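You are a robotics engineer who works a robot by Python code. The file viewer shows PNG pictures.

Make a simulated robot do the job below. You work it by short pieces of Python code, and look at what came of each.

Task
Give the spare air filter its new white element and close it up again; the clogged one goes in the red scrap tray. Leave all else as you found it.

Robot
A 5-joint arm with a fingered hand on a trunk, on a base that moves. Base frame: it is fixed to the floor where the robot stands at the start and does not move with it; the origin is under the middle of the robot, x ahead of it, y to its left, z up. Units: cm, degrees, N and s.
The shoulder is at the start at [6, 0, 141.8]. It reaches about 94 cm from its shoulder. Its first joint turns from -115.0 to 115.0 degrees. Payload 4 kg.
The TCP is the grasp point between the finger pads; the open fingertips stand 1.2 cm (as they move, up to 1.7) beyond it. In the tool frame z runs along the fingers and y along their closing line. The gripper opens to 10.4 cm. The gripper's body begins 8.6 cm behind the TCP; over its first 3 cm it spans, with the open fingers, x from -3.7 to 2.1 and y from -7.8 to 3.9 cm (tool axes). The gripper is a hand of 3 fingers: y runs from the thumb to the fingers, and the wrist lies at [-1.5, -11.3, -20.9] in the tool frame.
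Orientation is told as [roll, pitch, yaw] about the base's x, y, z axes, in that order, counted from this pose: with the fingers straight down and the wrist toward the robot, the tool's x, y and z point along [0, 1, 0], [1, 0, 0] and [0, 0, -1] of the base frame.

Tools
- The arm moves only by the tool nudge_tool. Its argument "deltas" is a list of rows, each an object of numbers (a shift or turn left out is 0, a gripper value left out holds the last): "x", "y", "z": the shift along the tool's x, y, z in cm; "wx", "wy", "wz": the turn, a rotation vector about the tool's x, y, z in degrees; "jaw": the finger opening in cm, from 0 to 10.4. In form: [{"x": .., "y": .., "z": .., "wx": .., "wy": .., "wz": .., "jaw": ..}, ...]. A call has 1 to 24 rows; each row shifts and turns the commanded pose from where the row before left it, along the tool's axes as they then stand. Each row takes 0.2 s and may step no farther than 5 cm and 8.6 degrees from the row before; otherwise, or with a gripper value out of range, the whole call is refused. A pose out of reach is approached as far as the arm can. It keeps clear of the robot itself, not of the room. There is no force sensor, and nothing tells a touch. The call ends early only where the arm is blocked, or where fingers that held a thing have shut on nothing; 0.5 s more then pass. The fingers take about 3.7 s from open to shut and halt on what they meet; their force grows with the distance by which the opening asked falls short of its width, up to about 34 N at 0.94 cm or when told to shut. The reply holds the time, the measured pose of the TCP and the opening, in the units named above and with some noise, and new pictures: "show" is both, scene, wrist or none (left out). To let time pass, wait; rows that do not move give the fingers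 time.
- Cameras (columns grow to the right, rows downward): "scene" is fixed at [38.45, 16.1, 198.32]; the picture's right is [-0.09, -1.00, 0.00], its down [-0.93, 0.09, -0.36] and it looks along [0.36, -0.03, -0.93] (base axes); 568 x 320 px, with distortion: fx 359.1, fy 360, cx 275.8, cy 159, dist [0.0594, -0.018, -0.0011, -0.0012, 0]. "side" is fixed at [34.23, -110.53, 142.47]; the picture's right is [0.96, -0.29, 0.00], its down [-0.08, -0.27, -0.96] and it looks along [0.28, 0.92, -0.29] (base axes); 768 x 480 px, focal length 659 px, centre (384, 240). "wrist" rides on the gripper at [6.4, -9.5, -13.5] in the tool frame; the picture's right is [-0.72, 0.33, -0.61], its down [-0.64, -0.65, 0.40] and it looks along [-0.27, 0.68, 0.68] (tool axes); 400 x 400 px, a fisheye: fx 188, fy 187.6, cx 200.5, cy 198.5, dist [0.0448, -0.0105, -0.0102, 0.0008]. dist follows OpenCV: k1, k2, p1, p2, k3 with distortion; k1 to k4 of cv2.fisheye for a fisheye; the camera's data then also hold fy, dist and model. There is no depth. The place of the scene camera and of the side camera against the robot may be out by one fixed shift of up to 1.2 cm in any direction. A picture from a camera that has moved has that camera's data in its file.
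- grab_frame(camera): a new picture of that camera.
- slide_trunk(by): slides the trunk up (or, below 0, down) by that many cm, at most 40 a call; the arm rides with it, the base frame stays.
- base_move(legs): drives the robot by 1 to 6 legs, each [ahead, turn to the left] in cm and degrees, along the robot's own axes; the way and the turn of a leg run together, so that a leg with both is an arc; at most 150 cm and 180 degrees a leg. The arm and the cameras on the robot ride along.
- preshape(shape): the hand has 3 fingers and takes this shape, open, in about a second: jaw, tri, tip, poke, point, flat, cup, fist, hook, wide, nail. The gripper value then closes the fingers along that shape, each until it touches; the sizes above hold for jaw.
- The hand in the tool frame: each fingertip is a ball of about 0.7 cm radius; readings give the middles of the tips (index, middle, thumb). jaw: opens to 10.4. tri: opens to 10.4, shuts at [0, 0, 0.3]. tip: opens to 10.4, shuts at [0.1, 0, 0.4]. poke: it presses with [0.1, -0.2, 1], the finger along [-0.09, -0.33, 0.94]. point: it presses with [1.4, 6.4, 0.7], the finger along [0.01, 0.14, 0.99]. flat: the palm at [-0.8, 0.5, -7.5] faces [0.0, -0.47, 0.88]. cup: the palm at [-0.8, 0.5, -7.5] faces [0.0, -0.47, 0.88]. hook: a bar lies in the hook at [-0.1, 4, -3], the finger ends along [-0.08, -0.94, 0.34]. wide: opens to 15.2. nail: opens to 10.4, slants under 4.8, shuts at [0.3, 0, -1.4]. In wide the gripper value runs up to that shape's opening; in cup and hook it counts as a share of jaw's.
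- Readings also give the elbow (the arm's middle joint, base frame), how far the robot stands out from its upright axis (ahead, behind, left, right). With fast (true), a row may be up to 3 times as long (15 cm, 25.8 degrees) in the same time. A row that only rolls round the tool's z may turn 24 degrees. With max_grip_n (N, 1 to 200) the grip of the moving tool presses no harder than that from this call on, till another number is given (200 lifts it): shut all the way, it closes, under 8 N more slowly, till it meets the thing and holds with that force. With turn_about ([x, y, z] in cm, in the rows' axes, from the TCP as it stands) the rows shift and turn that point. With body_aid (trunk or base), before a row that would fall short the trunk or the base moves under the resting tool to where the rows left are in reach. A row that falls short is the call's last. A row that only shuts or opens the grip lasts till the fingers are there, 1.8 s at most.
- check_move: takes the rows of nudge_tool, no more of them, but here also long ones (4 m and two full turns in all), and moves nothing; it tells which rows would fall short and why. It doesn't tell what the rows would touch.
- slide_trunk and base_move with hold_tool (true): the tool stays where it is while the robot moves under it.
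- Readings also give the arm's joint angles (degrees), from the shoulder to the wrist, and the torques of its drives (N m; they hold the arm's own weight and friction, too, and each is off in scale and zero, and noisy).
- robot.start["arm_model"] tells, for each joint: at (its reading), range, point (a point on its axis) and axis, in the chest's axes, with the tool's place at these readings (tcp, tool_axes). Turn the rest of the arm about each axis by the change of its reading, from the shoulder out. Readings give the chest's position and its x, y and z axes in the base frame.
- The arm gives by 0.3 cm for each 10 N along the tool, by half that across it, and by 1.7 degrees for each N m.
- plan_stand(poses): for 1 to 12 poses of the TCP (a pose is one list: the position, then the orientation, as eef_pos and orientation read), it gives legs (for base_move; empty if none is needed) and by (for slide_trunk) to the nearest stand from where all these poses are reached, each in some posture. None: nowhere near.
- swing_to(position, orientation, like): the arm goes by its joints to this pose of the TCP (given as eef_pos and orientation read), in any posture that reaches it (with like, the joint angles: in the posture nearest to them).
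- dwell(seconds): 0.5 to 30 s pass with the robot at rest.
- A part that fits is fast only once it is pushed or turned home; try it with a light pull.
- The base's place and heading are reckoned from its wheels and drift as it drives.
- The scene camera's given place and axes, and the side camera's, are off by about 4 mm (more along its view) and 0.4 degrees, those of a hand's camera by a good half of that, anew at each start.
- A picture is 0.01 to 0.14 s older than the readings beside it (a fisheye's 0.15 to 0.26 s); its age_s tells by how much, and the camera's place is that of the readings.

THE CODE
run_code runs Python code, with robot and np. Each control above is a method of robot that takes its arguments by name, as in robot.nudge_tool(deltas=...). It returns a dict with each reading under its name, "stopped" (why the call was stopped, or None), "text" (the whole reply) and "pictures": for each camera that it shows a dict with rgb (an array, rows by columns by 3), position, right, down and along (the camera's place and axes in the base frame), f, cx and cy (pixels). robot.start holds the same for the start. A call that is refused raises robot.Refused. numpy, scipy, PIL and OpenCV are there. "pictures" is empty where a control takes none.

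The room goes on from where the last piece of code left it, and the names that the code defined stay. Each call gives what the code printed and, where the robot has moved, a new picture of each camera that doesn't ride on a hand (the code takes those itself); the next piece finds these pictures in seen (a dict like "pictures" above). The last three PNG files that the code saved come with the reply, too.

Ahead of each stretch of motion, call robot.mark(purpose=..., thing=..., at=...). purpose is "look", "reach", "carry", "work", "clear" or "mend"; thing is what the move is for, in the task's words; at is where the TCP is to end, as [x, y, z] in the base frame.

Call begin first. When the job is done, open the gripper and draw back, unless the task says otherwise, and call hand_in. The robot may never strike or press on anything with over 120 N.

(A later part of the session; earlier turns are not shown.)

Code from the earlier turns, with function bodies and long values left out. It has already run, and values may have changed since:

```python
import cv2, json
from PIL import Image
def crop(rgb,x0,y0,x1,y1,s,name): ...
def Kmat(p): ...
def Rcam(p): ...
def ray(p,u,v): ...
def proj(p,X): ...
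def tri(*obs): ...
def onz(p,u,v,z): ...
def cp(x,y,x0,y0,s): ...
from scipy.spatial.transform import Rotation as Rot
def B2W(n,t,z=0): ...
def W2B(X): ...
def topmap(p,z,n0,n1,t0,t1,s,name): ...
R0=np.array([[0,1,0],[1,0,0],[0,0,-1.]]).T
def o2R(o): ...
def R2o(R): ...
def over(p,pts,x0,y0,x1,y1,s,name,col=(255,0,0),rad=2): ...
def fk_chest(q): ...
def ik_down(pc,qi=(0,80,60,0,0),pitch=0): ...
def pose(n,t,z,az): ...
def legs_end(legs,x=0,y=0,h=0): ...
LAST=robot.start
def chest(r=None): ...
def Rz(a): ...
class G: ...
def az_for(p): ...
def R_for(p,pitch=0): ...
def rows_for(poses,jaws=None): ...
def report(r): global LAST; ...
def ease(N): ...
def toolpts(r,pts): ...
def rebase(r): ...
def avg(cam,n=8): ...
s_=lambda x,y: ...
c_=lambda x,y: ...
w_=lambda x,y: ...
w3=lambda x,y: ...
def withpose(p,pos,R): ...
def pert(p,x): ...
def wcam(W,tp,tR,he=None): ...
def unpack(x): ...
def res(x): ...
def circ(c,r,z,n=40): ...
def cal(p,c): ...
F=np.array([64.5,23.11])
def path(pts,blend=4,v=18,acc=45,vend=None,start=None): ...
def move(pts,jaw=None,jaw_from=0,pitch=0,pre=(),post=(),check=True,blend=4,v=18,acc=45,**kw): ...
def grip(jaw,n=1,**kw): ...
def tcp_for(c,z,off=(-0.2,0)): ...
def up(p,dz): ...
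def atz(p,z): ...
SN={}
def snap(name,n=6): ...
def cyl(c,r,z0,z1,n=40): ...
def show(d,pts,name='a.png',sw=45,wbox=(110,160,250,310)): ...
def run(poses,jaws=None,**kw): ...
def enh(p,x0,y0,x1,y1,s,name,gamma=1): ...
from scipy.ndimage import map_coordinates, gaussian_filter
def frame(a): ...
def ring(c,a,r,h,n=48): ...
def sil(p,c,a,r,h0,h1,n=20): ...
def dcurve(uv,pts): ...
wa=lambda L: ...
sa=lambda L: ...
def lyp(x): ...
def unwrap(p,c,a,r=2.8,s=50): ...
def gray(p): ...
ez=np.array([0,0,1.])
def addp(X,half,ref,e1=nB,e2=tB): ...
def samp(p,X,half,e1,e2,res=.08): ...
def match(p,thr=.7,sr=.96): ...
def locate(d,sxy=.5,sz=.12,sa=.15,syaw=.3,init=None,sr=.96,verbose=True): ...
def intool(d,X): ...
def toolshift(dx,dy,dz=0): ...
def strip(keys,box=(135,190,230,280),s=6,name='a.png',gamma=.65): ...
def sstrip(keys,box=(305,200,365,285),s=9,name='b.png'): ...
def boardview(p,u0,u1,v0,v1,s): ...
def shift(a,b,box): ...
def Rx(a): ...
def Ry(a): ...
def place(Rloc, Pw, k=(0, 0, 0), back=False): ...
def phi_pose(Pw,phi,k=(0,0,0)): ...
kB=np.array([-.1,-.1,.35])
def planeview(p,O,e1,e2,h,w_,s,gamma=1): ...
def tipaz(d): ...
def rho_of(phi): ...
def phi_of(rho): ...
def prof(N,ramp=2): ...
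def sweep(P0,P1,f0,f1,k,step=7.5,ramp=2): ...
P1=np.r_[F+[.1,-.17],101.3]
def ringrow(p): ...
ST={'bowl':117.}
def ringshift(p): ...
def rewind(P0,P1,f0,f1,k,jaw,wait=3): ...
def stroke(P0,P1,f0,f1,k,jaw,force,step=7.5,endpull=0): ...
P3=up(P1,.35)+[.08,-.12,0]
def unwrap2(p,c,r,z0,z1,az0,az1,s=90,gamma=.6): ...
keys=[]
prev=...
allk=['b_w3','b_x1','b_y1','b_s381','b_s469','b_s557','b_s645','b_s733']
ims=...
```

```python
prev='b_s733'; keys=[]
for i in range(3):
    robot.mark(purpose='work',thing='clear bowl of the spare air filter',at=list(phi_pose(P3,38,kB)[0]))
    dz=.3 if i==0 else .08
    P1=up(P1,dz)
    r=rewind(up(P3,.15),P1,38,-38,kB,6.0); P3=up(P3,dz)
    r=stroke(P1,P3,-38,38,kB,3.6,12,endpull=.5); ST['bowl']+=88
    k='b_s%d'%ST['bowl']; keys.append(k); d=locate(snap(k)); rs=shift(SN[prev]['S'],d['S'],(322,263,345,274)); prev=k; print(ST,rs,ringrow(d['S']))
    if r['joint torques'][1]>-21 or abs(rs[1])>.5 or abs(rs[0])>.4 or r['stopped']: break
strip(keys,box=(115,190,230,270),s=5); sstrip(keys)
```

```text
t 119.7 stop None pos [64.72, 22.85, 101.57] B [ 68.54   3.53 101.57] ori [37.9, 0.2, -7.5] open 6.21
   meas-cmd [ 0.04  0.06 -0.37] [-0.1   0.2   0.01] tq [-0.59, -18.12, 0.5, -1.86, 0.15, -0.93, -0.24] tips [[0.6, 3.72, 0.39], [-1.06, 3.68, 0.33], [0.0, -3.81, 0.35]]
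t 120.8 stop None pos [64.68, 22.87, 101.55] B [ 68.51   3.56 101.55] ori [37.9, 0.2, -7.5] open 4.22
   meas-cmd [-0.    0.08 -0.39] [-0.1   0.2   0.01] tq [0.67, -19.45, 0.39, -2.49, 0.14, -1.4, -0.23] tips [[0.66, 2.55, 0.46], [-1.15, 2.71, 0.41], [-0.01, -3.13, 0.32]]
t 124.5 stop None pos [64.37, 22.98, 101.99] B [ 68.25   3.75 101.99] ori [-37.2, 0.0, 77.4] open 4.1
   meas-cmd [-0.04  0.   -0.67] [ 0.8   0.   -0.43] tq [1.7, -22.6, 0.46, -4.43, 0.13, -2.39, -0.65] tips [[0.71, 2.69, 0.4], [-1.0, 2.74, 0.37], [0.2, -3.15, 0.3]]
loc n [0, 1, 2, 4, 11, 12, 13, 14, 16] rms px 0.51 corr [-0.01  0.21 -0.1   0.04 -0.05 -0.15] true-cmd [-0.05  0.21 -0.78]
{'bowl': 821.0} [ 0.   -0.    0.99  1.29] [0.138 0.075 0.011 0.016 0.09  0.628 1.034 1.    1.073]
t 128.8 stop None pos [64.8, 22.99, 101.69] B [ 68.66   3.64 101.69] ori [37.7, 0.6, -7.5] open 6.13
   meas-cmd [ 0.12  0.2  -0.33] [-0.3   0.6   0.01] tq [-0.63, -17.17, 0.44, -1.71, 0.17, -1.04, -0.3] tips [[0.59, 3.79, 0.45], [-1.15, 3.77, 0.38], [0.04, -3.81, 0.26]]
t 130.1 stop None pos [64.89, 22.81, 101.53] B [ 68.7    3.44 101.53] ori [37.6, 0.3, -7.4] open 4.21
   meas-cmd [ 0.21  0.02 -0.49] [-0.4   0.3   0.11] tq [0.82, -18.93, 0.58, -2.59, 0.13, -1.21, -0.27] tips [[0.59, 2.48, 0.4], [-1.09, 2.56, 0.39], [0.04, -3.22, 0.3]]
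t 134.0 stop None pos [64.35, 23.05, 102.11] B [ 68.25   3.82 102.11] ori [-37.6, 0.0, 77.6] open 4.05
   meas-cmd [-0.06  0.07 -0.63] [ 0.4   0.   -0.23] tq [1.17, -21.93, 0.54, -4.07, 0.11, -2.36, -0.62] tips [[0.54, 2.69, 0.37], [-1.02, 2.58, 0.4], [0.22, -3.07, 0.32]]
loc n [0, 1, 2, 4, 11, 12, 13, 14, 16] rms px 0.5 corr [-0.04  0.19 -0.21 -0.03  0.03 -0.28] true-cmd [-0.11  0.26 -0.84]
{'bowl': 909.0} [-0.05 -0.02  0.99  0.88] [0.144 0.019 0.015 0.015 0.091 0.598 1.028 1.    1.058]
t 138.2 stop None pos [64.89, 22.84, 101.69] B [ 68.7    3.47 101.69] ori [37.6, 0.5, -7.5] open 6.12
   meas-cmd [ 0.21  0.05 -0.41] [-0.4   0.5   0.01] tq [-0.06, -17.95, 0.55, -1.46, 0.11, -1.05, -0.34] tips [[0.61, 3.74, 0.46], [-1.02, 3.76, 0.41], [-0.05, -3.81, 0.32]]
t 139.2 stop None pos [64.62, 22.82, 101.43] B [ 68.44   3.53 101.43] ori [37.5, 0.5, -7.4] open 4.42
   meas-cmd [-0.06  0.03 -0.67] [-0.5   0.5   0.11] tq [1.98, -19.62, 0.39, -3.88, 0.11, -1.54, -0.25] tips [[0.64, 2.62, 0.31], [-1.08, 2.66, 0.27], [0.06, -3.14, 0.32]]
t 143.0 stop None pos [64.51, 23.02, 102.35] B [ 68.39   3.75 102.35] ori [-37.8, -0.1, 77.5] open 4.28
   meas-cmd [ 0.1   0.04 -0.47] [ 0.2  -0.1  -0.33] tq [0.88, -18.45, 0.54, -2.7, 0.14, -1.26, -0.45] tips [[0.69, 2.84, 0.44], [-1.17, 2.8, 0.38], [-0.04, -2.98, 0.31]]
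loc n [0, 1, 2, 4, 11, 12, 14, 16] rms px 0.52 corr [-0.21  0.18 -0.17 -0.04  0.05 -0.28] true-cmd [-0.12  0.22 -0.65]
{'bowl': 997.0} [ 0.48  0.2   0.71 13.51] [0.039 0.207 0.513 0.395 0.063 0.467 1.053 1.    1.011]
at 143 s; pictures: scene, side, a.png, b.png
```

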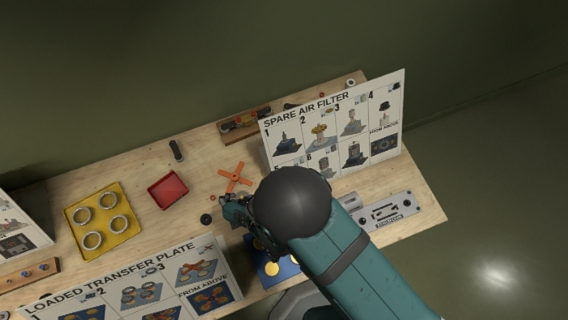

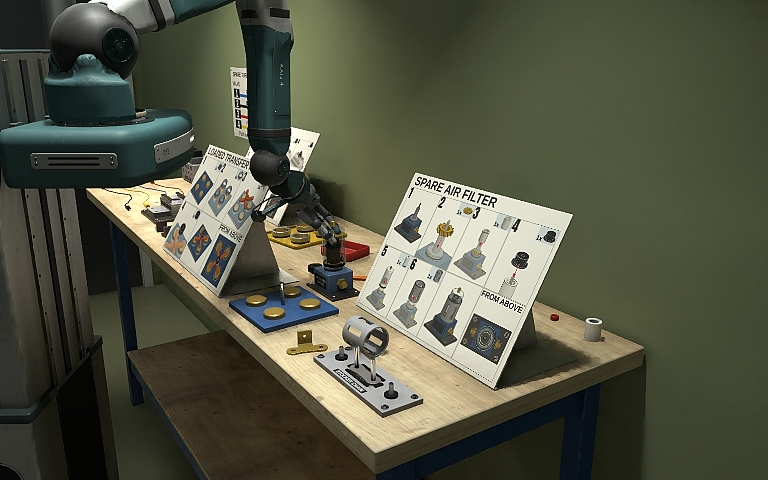

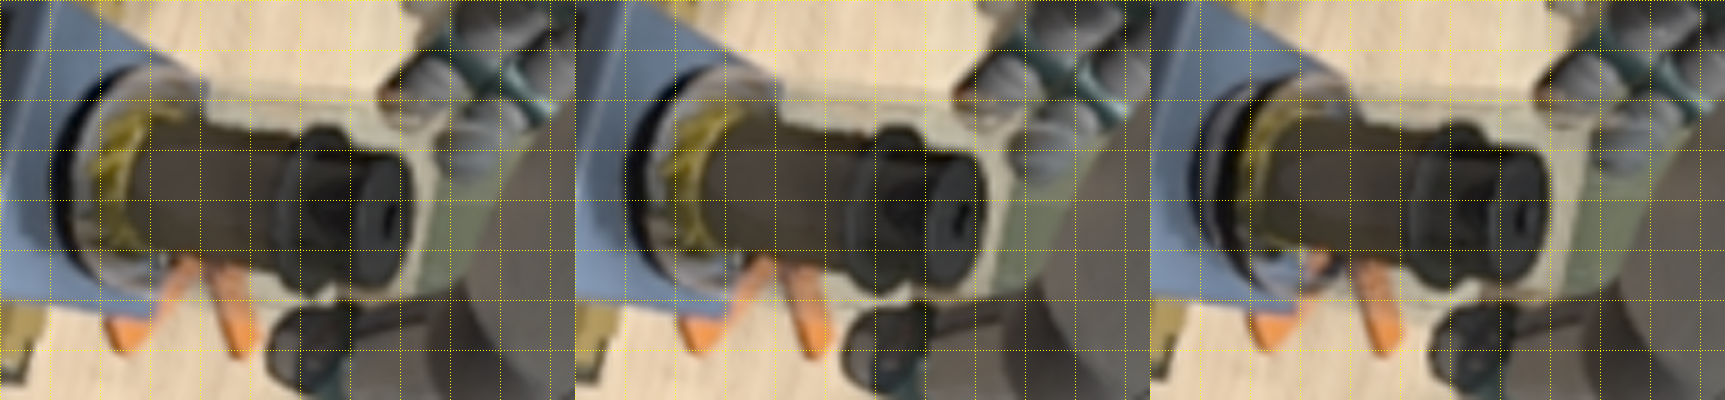

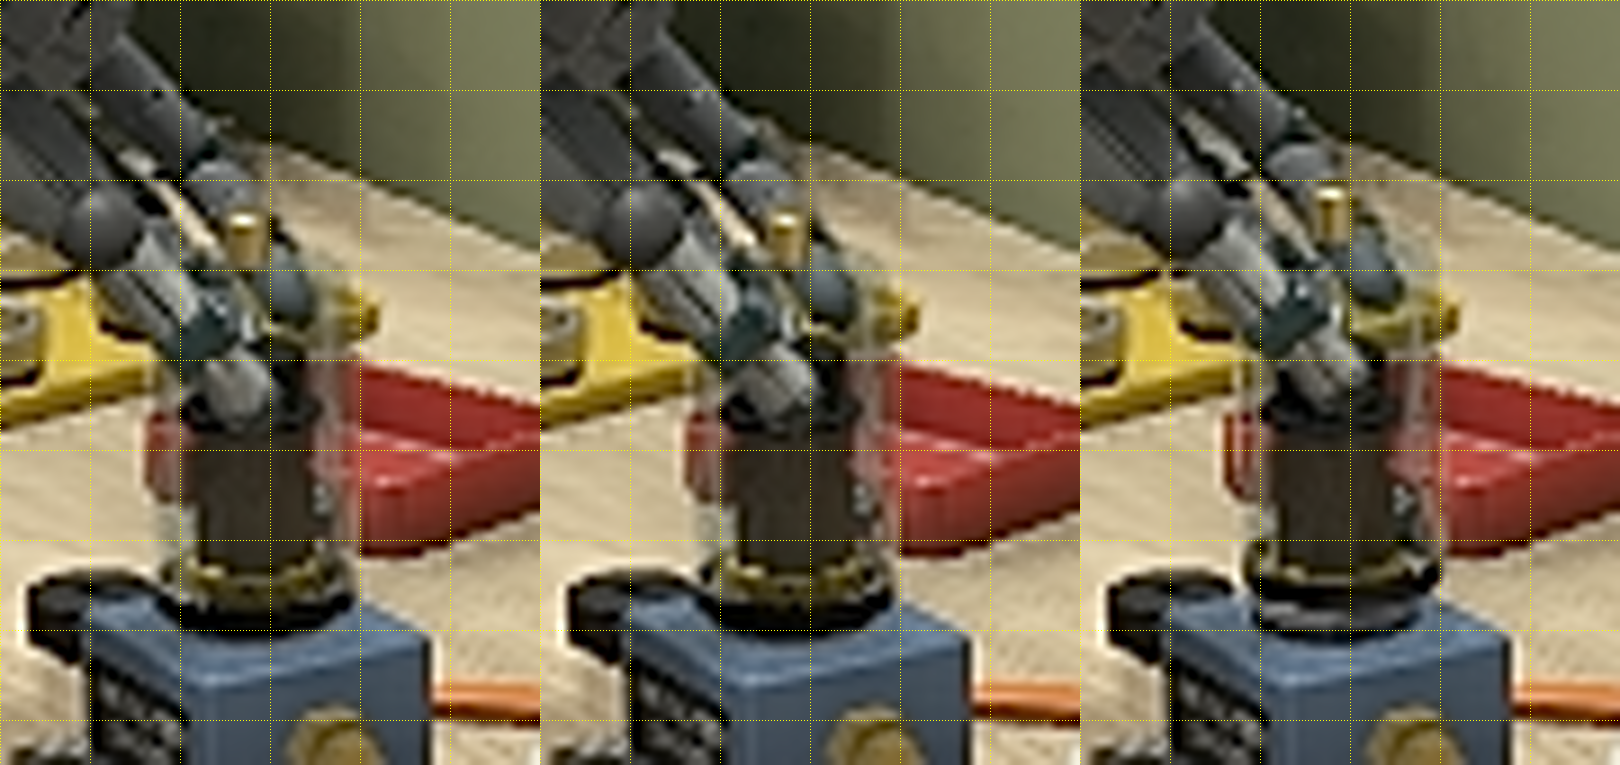

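```python
def resync(r=None):
    r=r or LAST; G.p=np.array(r['eef_pos'],float); G.R=o2R(r['orientation'])
def movek(pts,phi,k,jaw=None,pre=(),post=(),blend=4,v=12,acc=30,Rloc=None,**kw):
    Rl=R0@Ry(-phi) if Rloc is None else Rloc
    P0=G.p+G.R@np.array(k); ps=path(pts,blend,v,acc,start=P0); N=len(ps)
    dR=Rot.from_matrix(place(Rl,P0,k)[1].T@G.R).as_rotvec(); poses=[]
    for p,s in zip(ps,ease(N)):
        R=place(Rl,p,k)[1]@Rot.from_rotvec(dR*(1-s)).as_matrix(); poses.append((p-R@np.array(k),R))
    poses=[(G.p,G.R)]*len(pre)+poses+[poses[-1]]*len(post); jaws=list(pre)+[jaw]*N+list(post)
    assert len(poses)<=24,len(poses)
    c=robot.check_move(deltas=rows_for(poses)); assert 'every row is in reach' in c['text'],c['text']
    return run(poses,jaws,**kw)
G.p=G.p+[0,0,-.42]
Pk=G.p+G.R@kB; print(Pk)
robot.mark(purpose='carry',thing='clear bowl of the spare air filter',at=list(np.r_[B2W(61.5,-18)[:2],96.4]))
r=movek([Pk+[-.12,.04,3.0]],38,kB,v=3,post=[None],max_grip_n=7)
d=locate(snap('b_up1'))
r=robot.dwell(seconds=2); report(r)
d=locate(snap('b_up2'))
strip(['b_s997','b_up1','b_up2'],box=(115,190,230,270),s=5); show(d,np.vstack([circ(F,2.4,98.95),circ(F,2.3,107.15)]),'b.png')
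```

```text
[ 64.68  22.82 102.19]
t 144.4 stop None pos [64.55, 23.07, 105.34] B [ 68.44   3.79 105.34] ori [-37.8, -0.1, 77.7] open 4.39
   meas-cmd [ 0.26  0.05 -0.06] [ 0.2  -0.1  -0.25] tq [0.3, -17.97, 0.33, -3.34, 0.16, -1.18, -0.34] tips [[0.69, 2.84, 0.44], [-1.06, 2.84, 0.33], [0.14, -3.12, 0.31]]
loc n [0, 1, 2, 3, 4, 11, 12, 13, 14, 16] rms px 0.38 corr [-0.18  0.12 -0.23  0.02 -0.04 -0.11] true-cmd [ 0.07  0.17 -0.3 ]
t 146.4 stop None pos [64.56, 23.07, 105.32] B [ 68.45   3.78 105.32] ori [-37.8, -0.1, 77.7] open 4.39
   meas-cmd [ 0.27  0.05 -0.08] [ 0.2  -0.1  -0.25] tq [0.16, -18.07, 0.53, -2.94, 0.11, -1.18, -0.31] tips [[0.69, 2.84, 0.44], [-1.06, 2.84, 0.33], [0.14, -3.12, 0.31]]
loc n [0, 1, 2, 3, 4, 11, 12, 13, 14, 16] rms px 0.39 corr [-0.12  0.1  -0.11  0.02 -0.04 -0.13] true-cmd [ 0.15  0.15 -0.19]
at 146 s; pictures: scene, side, a.png, b.png
```

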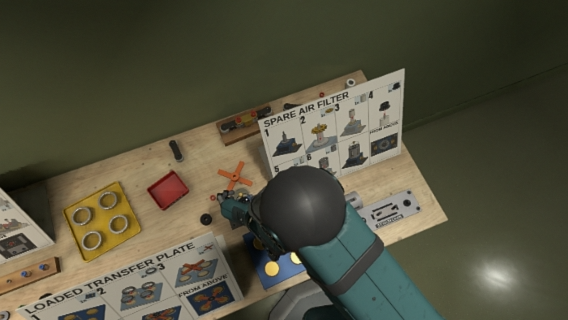

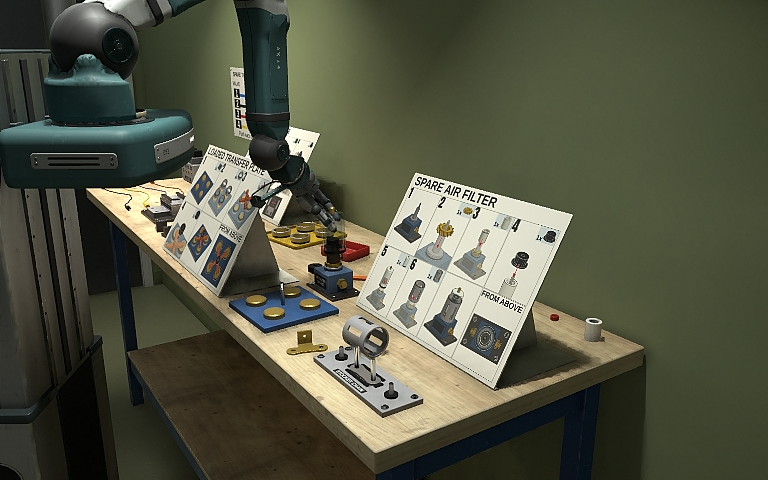

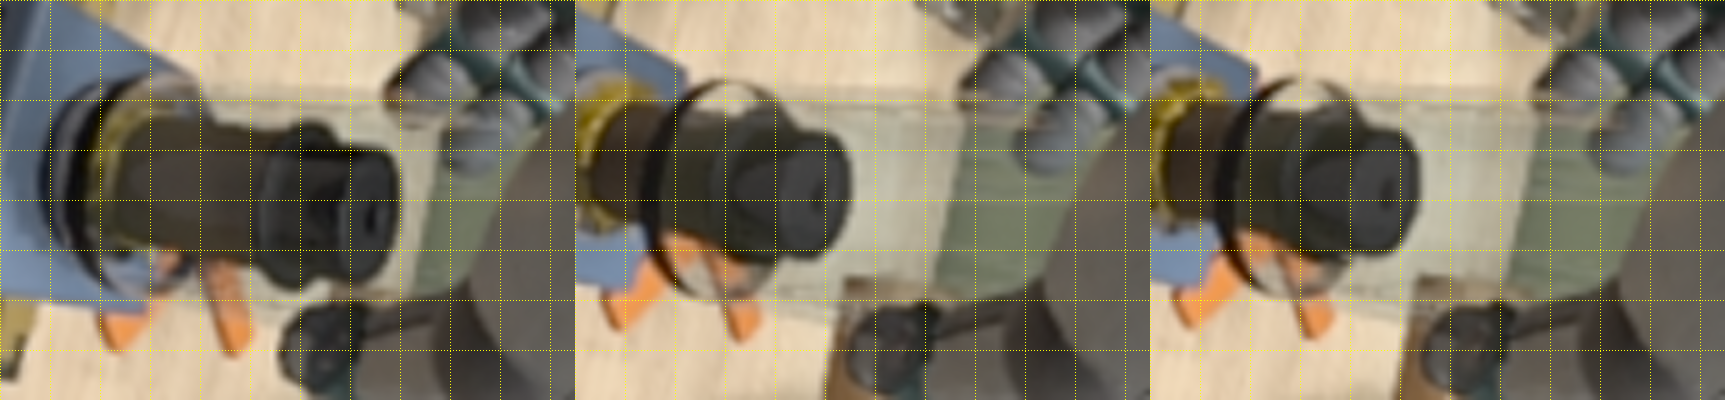

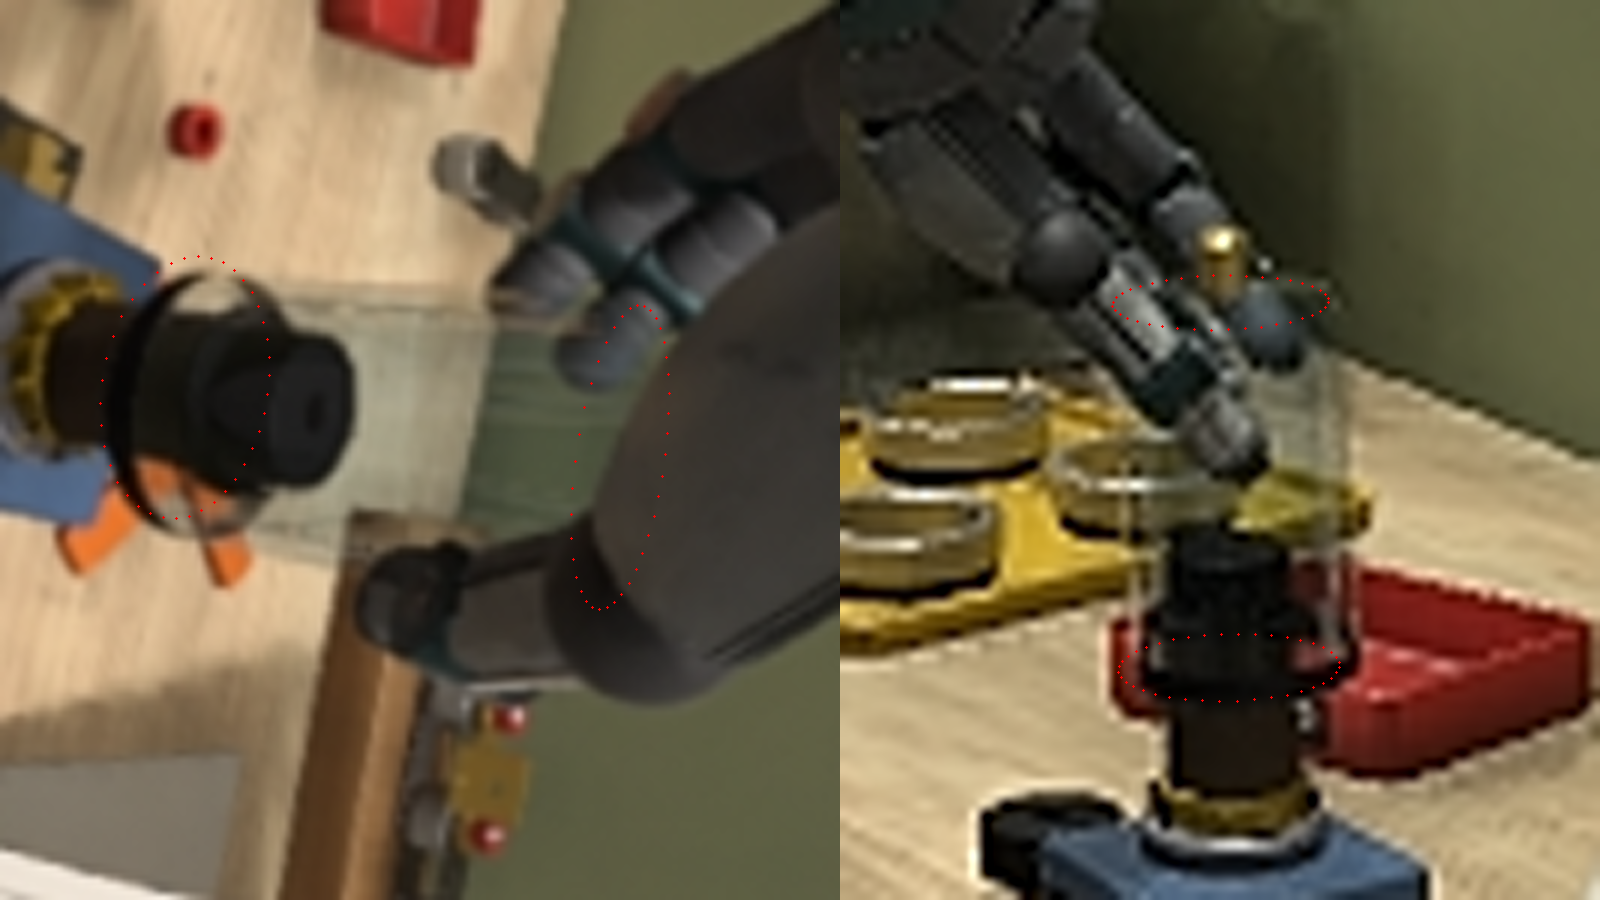

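```python
Pk=G.p+G.R@kB
r=movek([Pk+[-.25,.25,.8],Pk+[-.27,.27,2.0]],38,kB,v=3,blend=.5,post=[None]*8)
d=locate(snap('b_up3'))
strip(['b_up2','b_up3'],box=(115,190,230,270),s=7); show(d,np.vstack([circ(F,2.4,101.0),circ(F,2.3,109.2)]),'b.png')
```

```text
t 148.9 stop None pos [64.27, 23.35, 107.09] B [ 68.26   4.13 107.09] ori [-37.6, 0.4, 78.5] open 4.39
   meas-cmd [ 0.25  0.06 -0.31] [0.4  0.4  0.11] tq [-0.45, -17.45, 0.63, -3.0, 0.12, -1.06, -0.26] tips [[0.69, 2.84, 0.44], [-1.06, 2.84, 0.33], [0.02, -3.09, 0.33]]
loc n [0, 1, 2, 3, 4, 11, 12, 13, 14, 15, 16] rms px 0.49 corr [-0.12  0.06  0.05  0.18 -0.06 -0.25] true-cmd [ 0.13  0.12 -0.26]
at 149 s; pictures: scene, side, a.png, b.png
```

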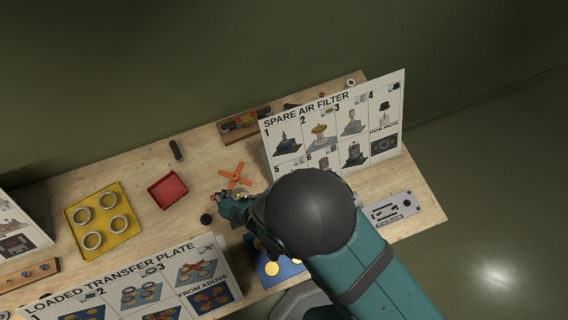

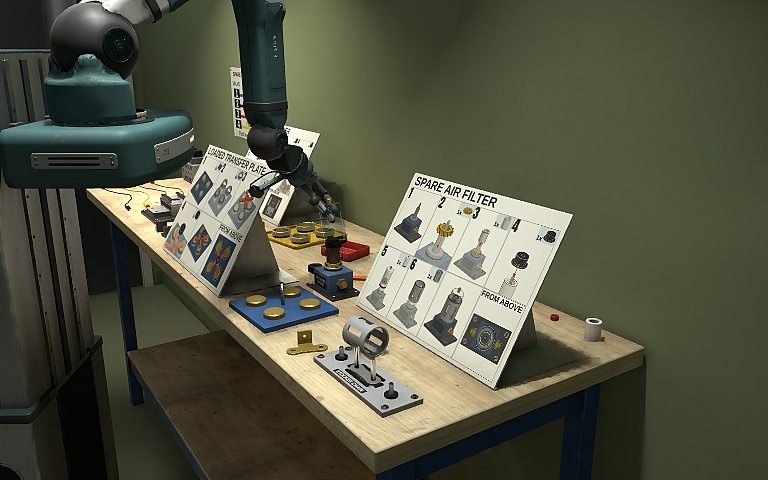

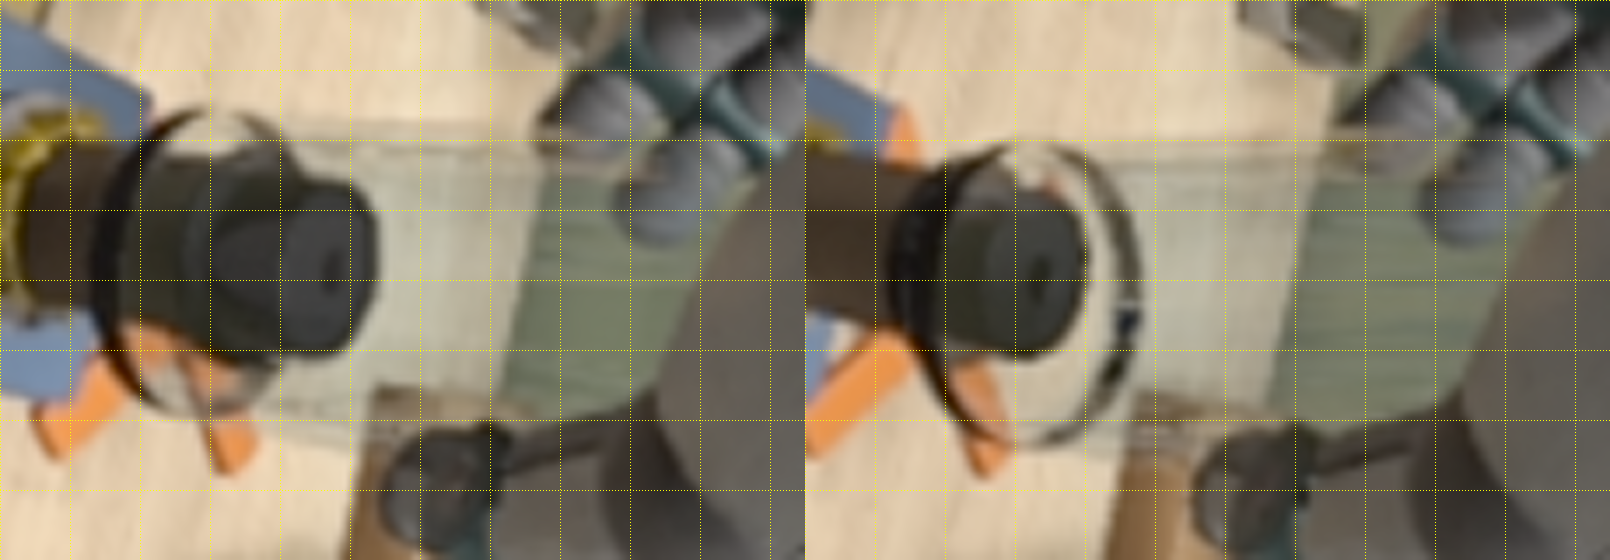

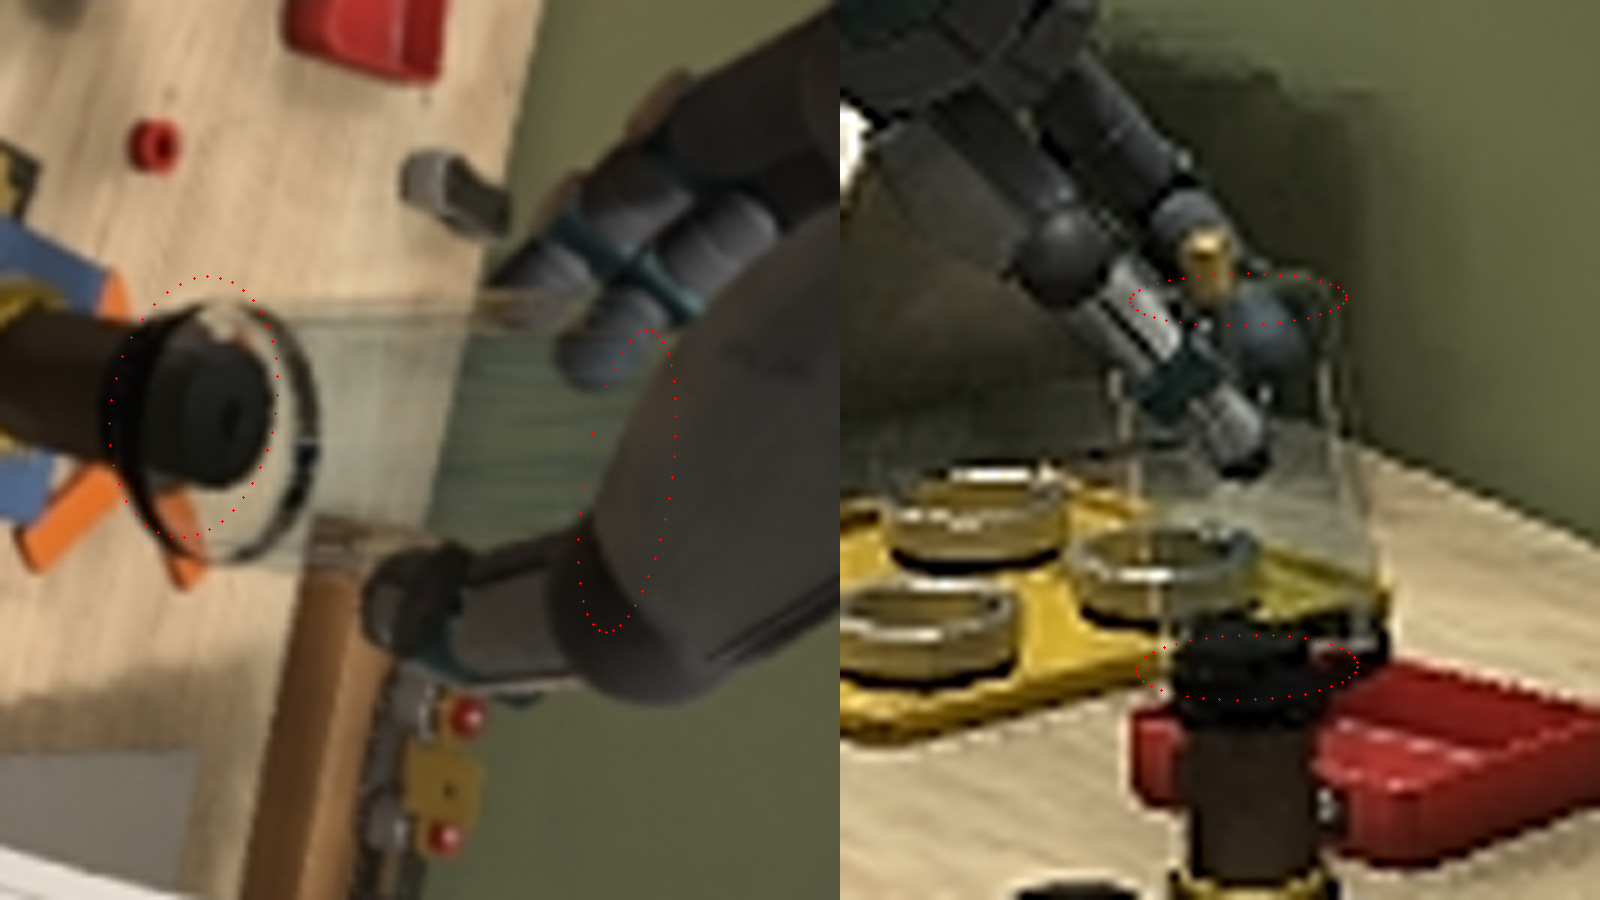

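```python
Pk=G.p+G.R@kB
r=movek([Pk+[.7,-.55,0]],38,kB,v=2,pre=[None],max_grip_n=2.5)
d=locate(snap('b_up4'))
r=movek([Pk+[.15,-.1,.25]],38,kB,v=2,post=[None]*8)
d=locate(snap('b_up5'))
strip(['b_up3','b_up4','b_up5'],box=(115,190,230,270),s=5); show(d,np.vstack([circ(F,2.4,101.2),circ(F,2.3,109.4)]),'b.png')
```

```text
t 150.2 stop None pos [64.92, 22.81, 107.18] B [ 68.72   3.43 107.18] ori [-37.7, 0.4, 77.4] open 4.36
   meas-cmd [ 0.2   0.07 -0.22] [0.3  0.4  0.01] tq [-0.34, -17.34, 0.27, -2.87, 0.16, -1.04, -0.33] tips [[0.63, 2.89, 0.37], [-0.99, 2.94, 0.4], [0.11, -3.08, 0.36]]
loc n [0, 1, 2, 3, 4, 11, 12, 13, 14, 15, 16] rms px 0.45 corr [-0.12  0.03  0.02  0.14 -0.07 -0.13] true-cmd [ 0.08  0.1  -0.21]
t 152.5 stop None pos [64.34, 23.14, 107.42] B [ 68.26   3.91 107.42] ori [-37.8, 0.2, 78.2] open 4.47
   meas-cmd [ 0.17 -0.05 -0.23] [0.2  0.2  0.01] tq [-0.54, -17.19, 0.52, -2.88, 0.13, -0.94, -0.23] tips [[0.63, 2.89, 0.37], [-0.99, 2.94, 0.4], [0.0, -3.08, 0.3]]
loc n [0, 1, 2, 3, 4, 11, 12, 13, 14, 15, 16] rms px 0.41 corr [-0.08  0.09  0.    0.11 -0.06 -0.2 ] true-cmd [ 0.09  0.05 -0.23]
at 153 s; pictures: scene, side, a.png, b.png
```

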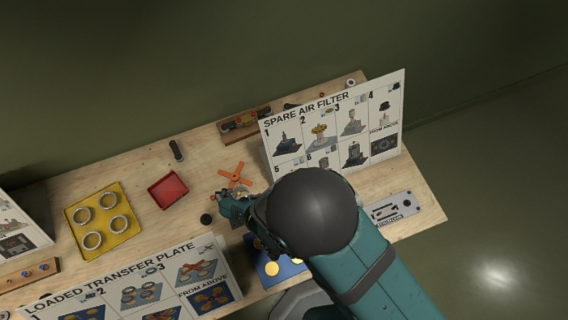

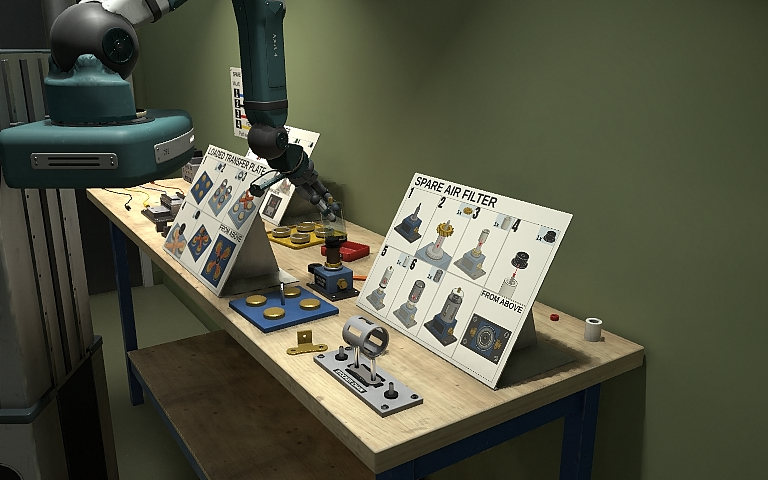

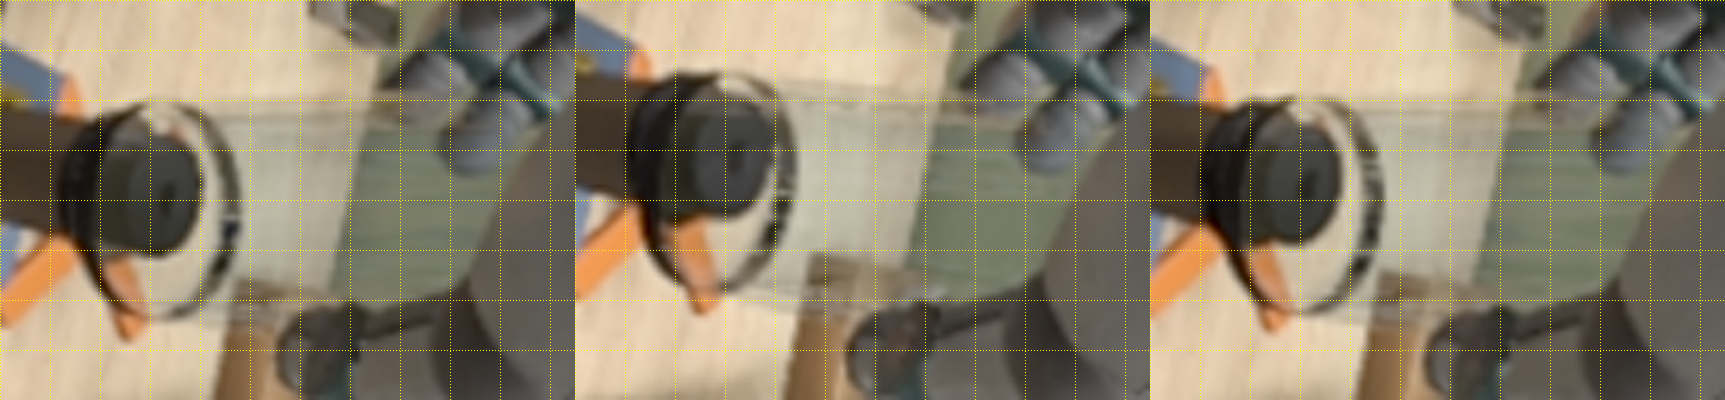

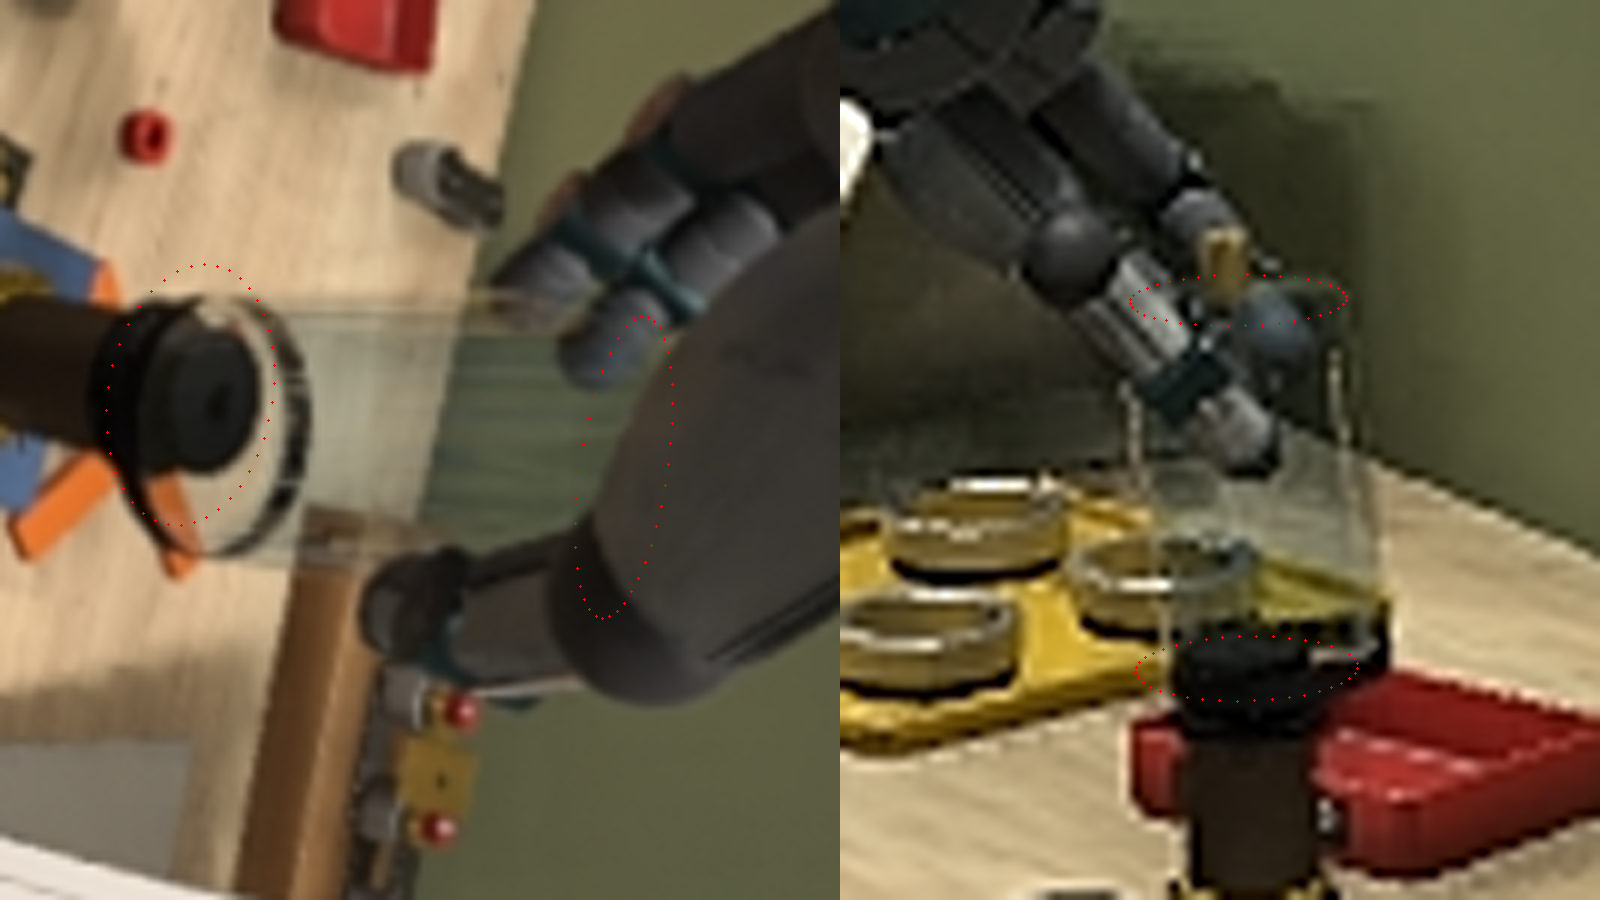

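```python
Pk=G.p+G.R@kB
r=movek([Pk+[-.5,.55,0]],38,kB,v=2,post=[None])
d=locate(snap('b_up6'))
r=robot.dwell(seconds=1.5); report(r)
d=locate(snap('b_up7'))
strip(['b_up5','b_up6','b_up7'],box=(115,190,230,270),s=5); show(d,np.vstack([circ(F,2.4,101.2),circ(F,2.3,109.4)]),'b.png')
```

```text
t 153.4 stop None pos [63.86, 23.77, 107.47] B [ 67.98   4.65 107.47] ori [-37.6, 0.1, 78.8] open 4.47
   meas-cmd [ 0.19  0.04 -0.18] [ 0.4   0.1  -0.25] tq [-0.76, -17.63, 0.26, -2.61, 0.12, -0.96, -0.21] tips [[0.63, 2.89, 0.37], [-0.99, 2.94, 0.4], [0.0, -3.08, 0.3]]
loc n [0, 1, 2, 3, 4, 11, 12, 13, 14, 15, 16] rms px 0.46 corr [-0.01 -0.07 -0.02  0.15 -0.08 -0.14] true-cmd [ 0.18 -0.03 -0.21]
t 154.9 stop None pos [63.79, 23.81, 107.51] B [ 67.93   4.71 107.51] ori [-37.6, 0.1, 78.8] open 4.47
   meas-cmd [ 0.12  0.08 -0.14] [ 0.4   0.1  -0.25] tq [-0.37, -17.27, 0.47, -2.86, 0.14, -0.93, -0.25] tips [[0.63, 2.89, 0.37], [-0.99, 2.94, 0.4], [0.0, -3.08, 0.3]]
loc n [0, 1, 2, 3, 4, 11, 12, 13, 14, 15, 16] rms px 0.39 corr [-0.02  0.04  0.01  0.14 -0.05 -0.1 ] true-cmd [ 0.1   0.12 -0.13]
at 155 s; pictures: scene, side, a.png, b.png
```

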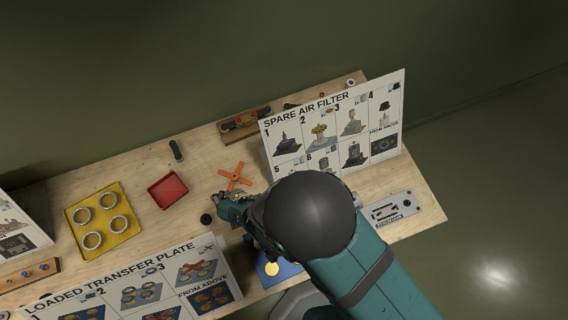

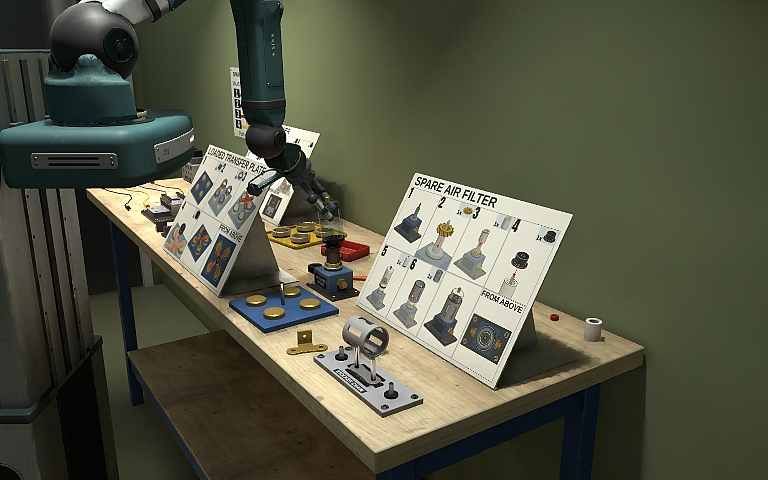

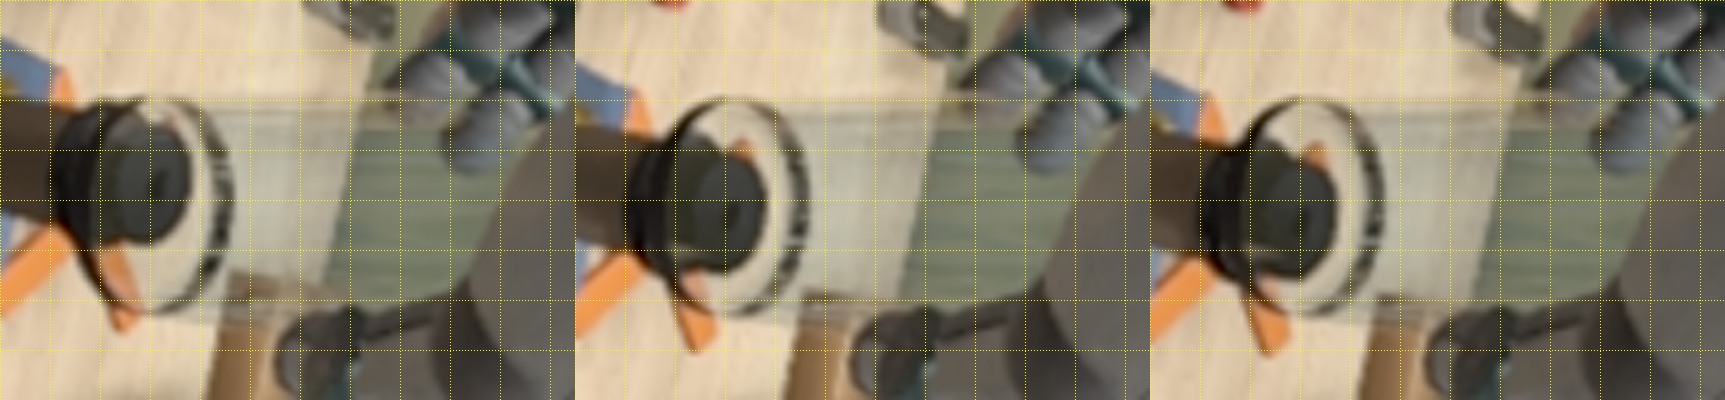

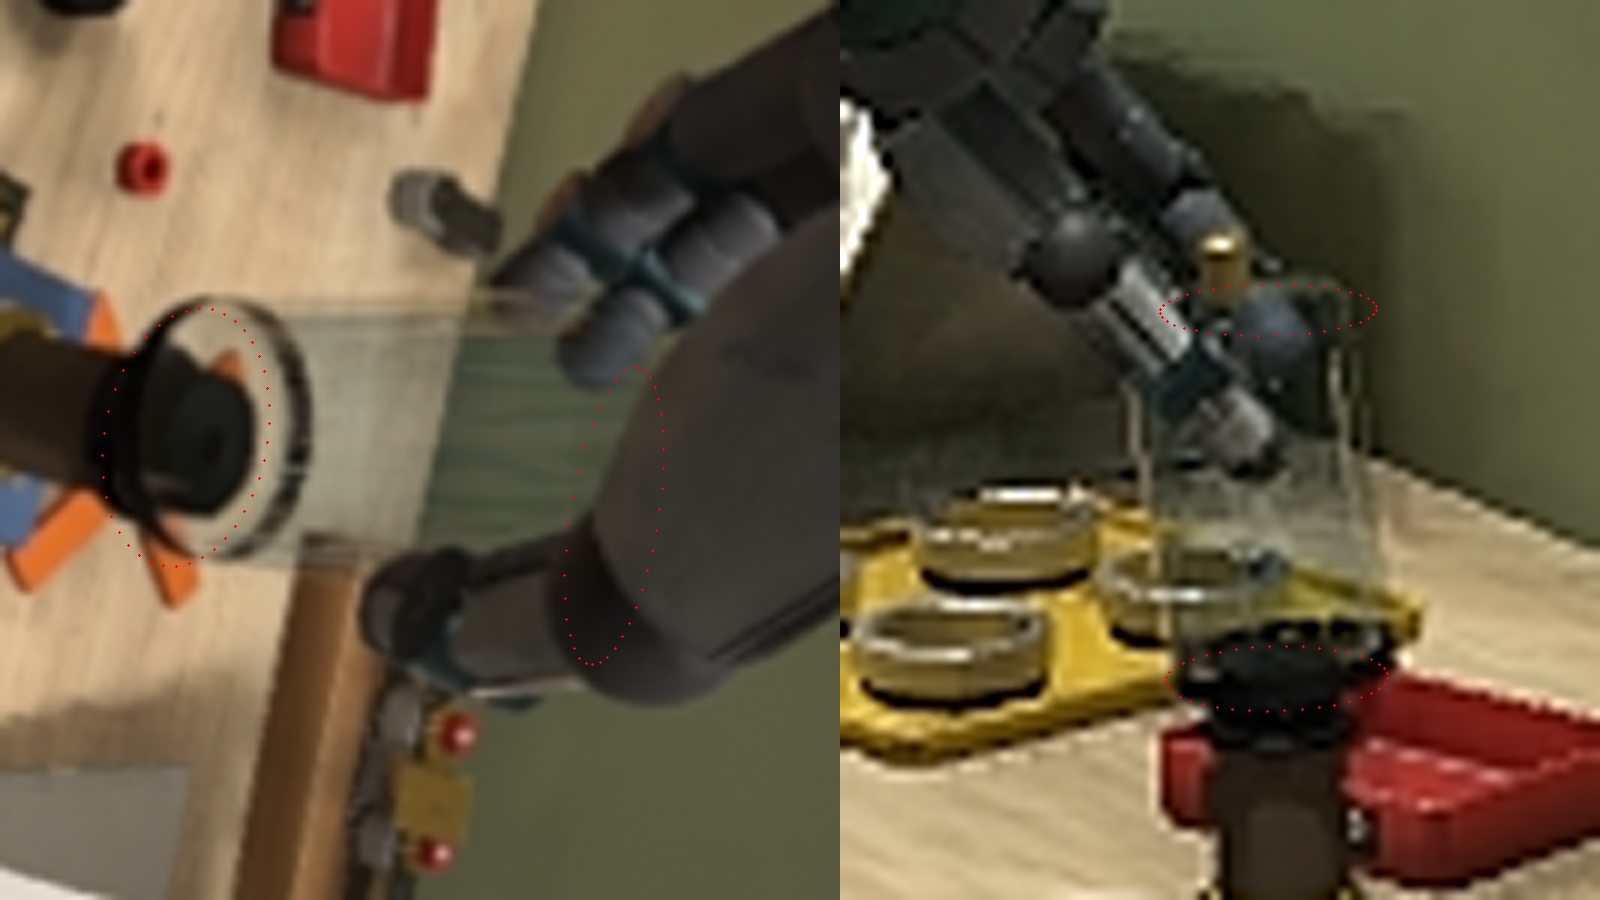

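```python
u_,v_=proj(d['S'],d['r']['eef_pos'])[0].astype(int)
def sp(d,x,y):
    u,v=proj(d['S'],d['r']['eef_pos'])[0].astype(int); return cp(x-840,y,u-38,v-38,10)
def wp(x,y): return cp(x,y,110,160,6)
rc,e=tri((d['W'],wp(217,427)),(d['S'],sp(d,1280,660))); print(rc,e)
gc=d['tp']+d['tR']@kB; ax=(gc-rc)/np.linalg.norm(gc-rc); print(gc,ax,np.degrees(np.arccos(ax[2])))
def level(Rcur,axw):
    v=np.cross(axw,ez); return Rot.from_rotvec(v/np.linalg.norm(v)*np.arccos(axw[2])).as_matrix()@Rcur
RlB=level(G.R,ax); kBot=d['tR'].T@(rc-.22*ax-d['tp']); print(kBot,R2o(RlB))
PB=B2W(61.5,-17.8)[:2]
Pk=G.p+G.R@kBot; print(Pk)
robot.mark(purpose='carry',thing='clear bowl of the spare air filter',at=list(place(RlB,np.r_[PB,89.8],kBot)[0]))
pts=[atz(Pk,104.0),np.r_[B2W(66,-3.5)[:2],103.2],np.r_[PB,97],np.r_[PB,90.5]]
print([W2B(p).tolist() for p in path(pts,[(1.0,2),3,(5,4)],9,14,start=Pk)])
r=movek(pts,38,kBot,Rloc=RlB,blend=[(1.0,2),3,(5,4)],v=9,acc=14,max_grip_n=3.5)
d=locate(snap('b_hover'))
Pb_=d['tp']+d['tR']@kBot; print(Pb_,W2B(Pb_))
strip(['b_up7','b_hover'],box=(115,190,230,270),s=7); show(d,np.vstack([circ(Pb_,2.4,Pb_[2]),circ(Pb_,2.3,Pb_[2]+8.2)]),'b.png')
crop(d['S']['rgb'],305,215,365,305,12,'c.png')
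```

```text
[ 64.67  23.49 101.47] [0.0, 0.0]
[ 64.03961906  23.69575951 107.30461498] [-0.10735049  0.03503974  0.99360359] 6.483919615802442
[ 3.05411198 -0.18573223  5.56141382] [-31.56578621  -0.80300651  79.00708154]
[ 64.63355281  23.35852142 101.39148464]
[[68.61, 4.04, 101.67], [68.61, 4.04, 102.5], [68.46, 3.61, 103.68], [67.88, 1.95, 103.78], [67.3, 0.27, 103.6], [66.72, -1.41, 103.41], [66.16, -3.07, 103.08], [65.63, -4.71, 102.61], [65.12, -6.31, 101.98], [64.62, -7.88, 101.3], [64.13, -9.46, 100.62], [63.63, -11.03, 99.93], [63.13, -12.61, 99.25], [62.64, -14.17, 98.54], [62.19, -15.61, 97.59], [61.81, -16.81, 96.33], [61.57, -17.56, 94.73], [61.5, -17.8, 92.98], [61.5, -17.8, 91.6], [61.5, -17.8, 90.78], [61.5, -17.8, 90.5]]
t 159.6 stop None pos [63.93, 0.75, 96.83] B [ 61.51 -17.44  96.83] ori [-31.6, -0.8, 46.6] open 4.47
   meas-cmd [ 0.07  0.07 -0.01] [-0.03  0.   -0.06] tq [-0.66, -16.24, 0.25, -0.13, 0.14, -0.85, -0.28] tips [[0.56, 2.82, 0.4], [-1.1, 2.77, 0.24], [0.14, -3.09, 0.28]]
loc n [0, 1, 2, 4, 8, 12, 18, 21] rms px 0.66 corr [-0.19  0.06 -0.05 -0.02 -0.05 -0.47] true-cmd [-0.12  0.12 -0.06]
[63.90438852  0.5165628  90.43901315] [ 61.42 -17.65  90.44]
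at 160 s; pictures: scene, side, a.png, b.png, c.png
```

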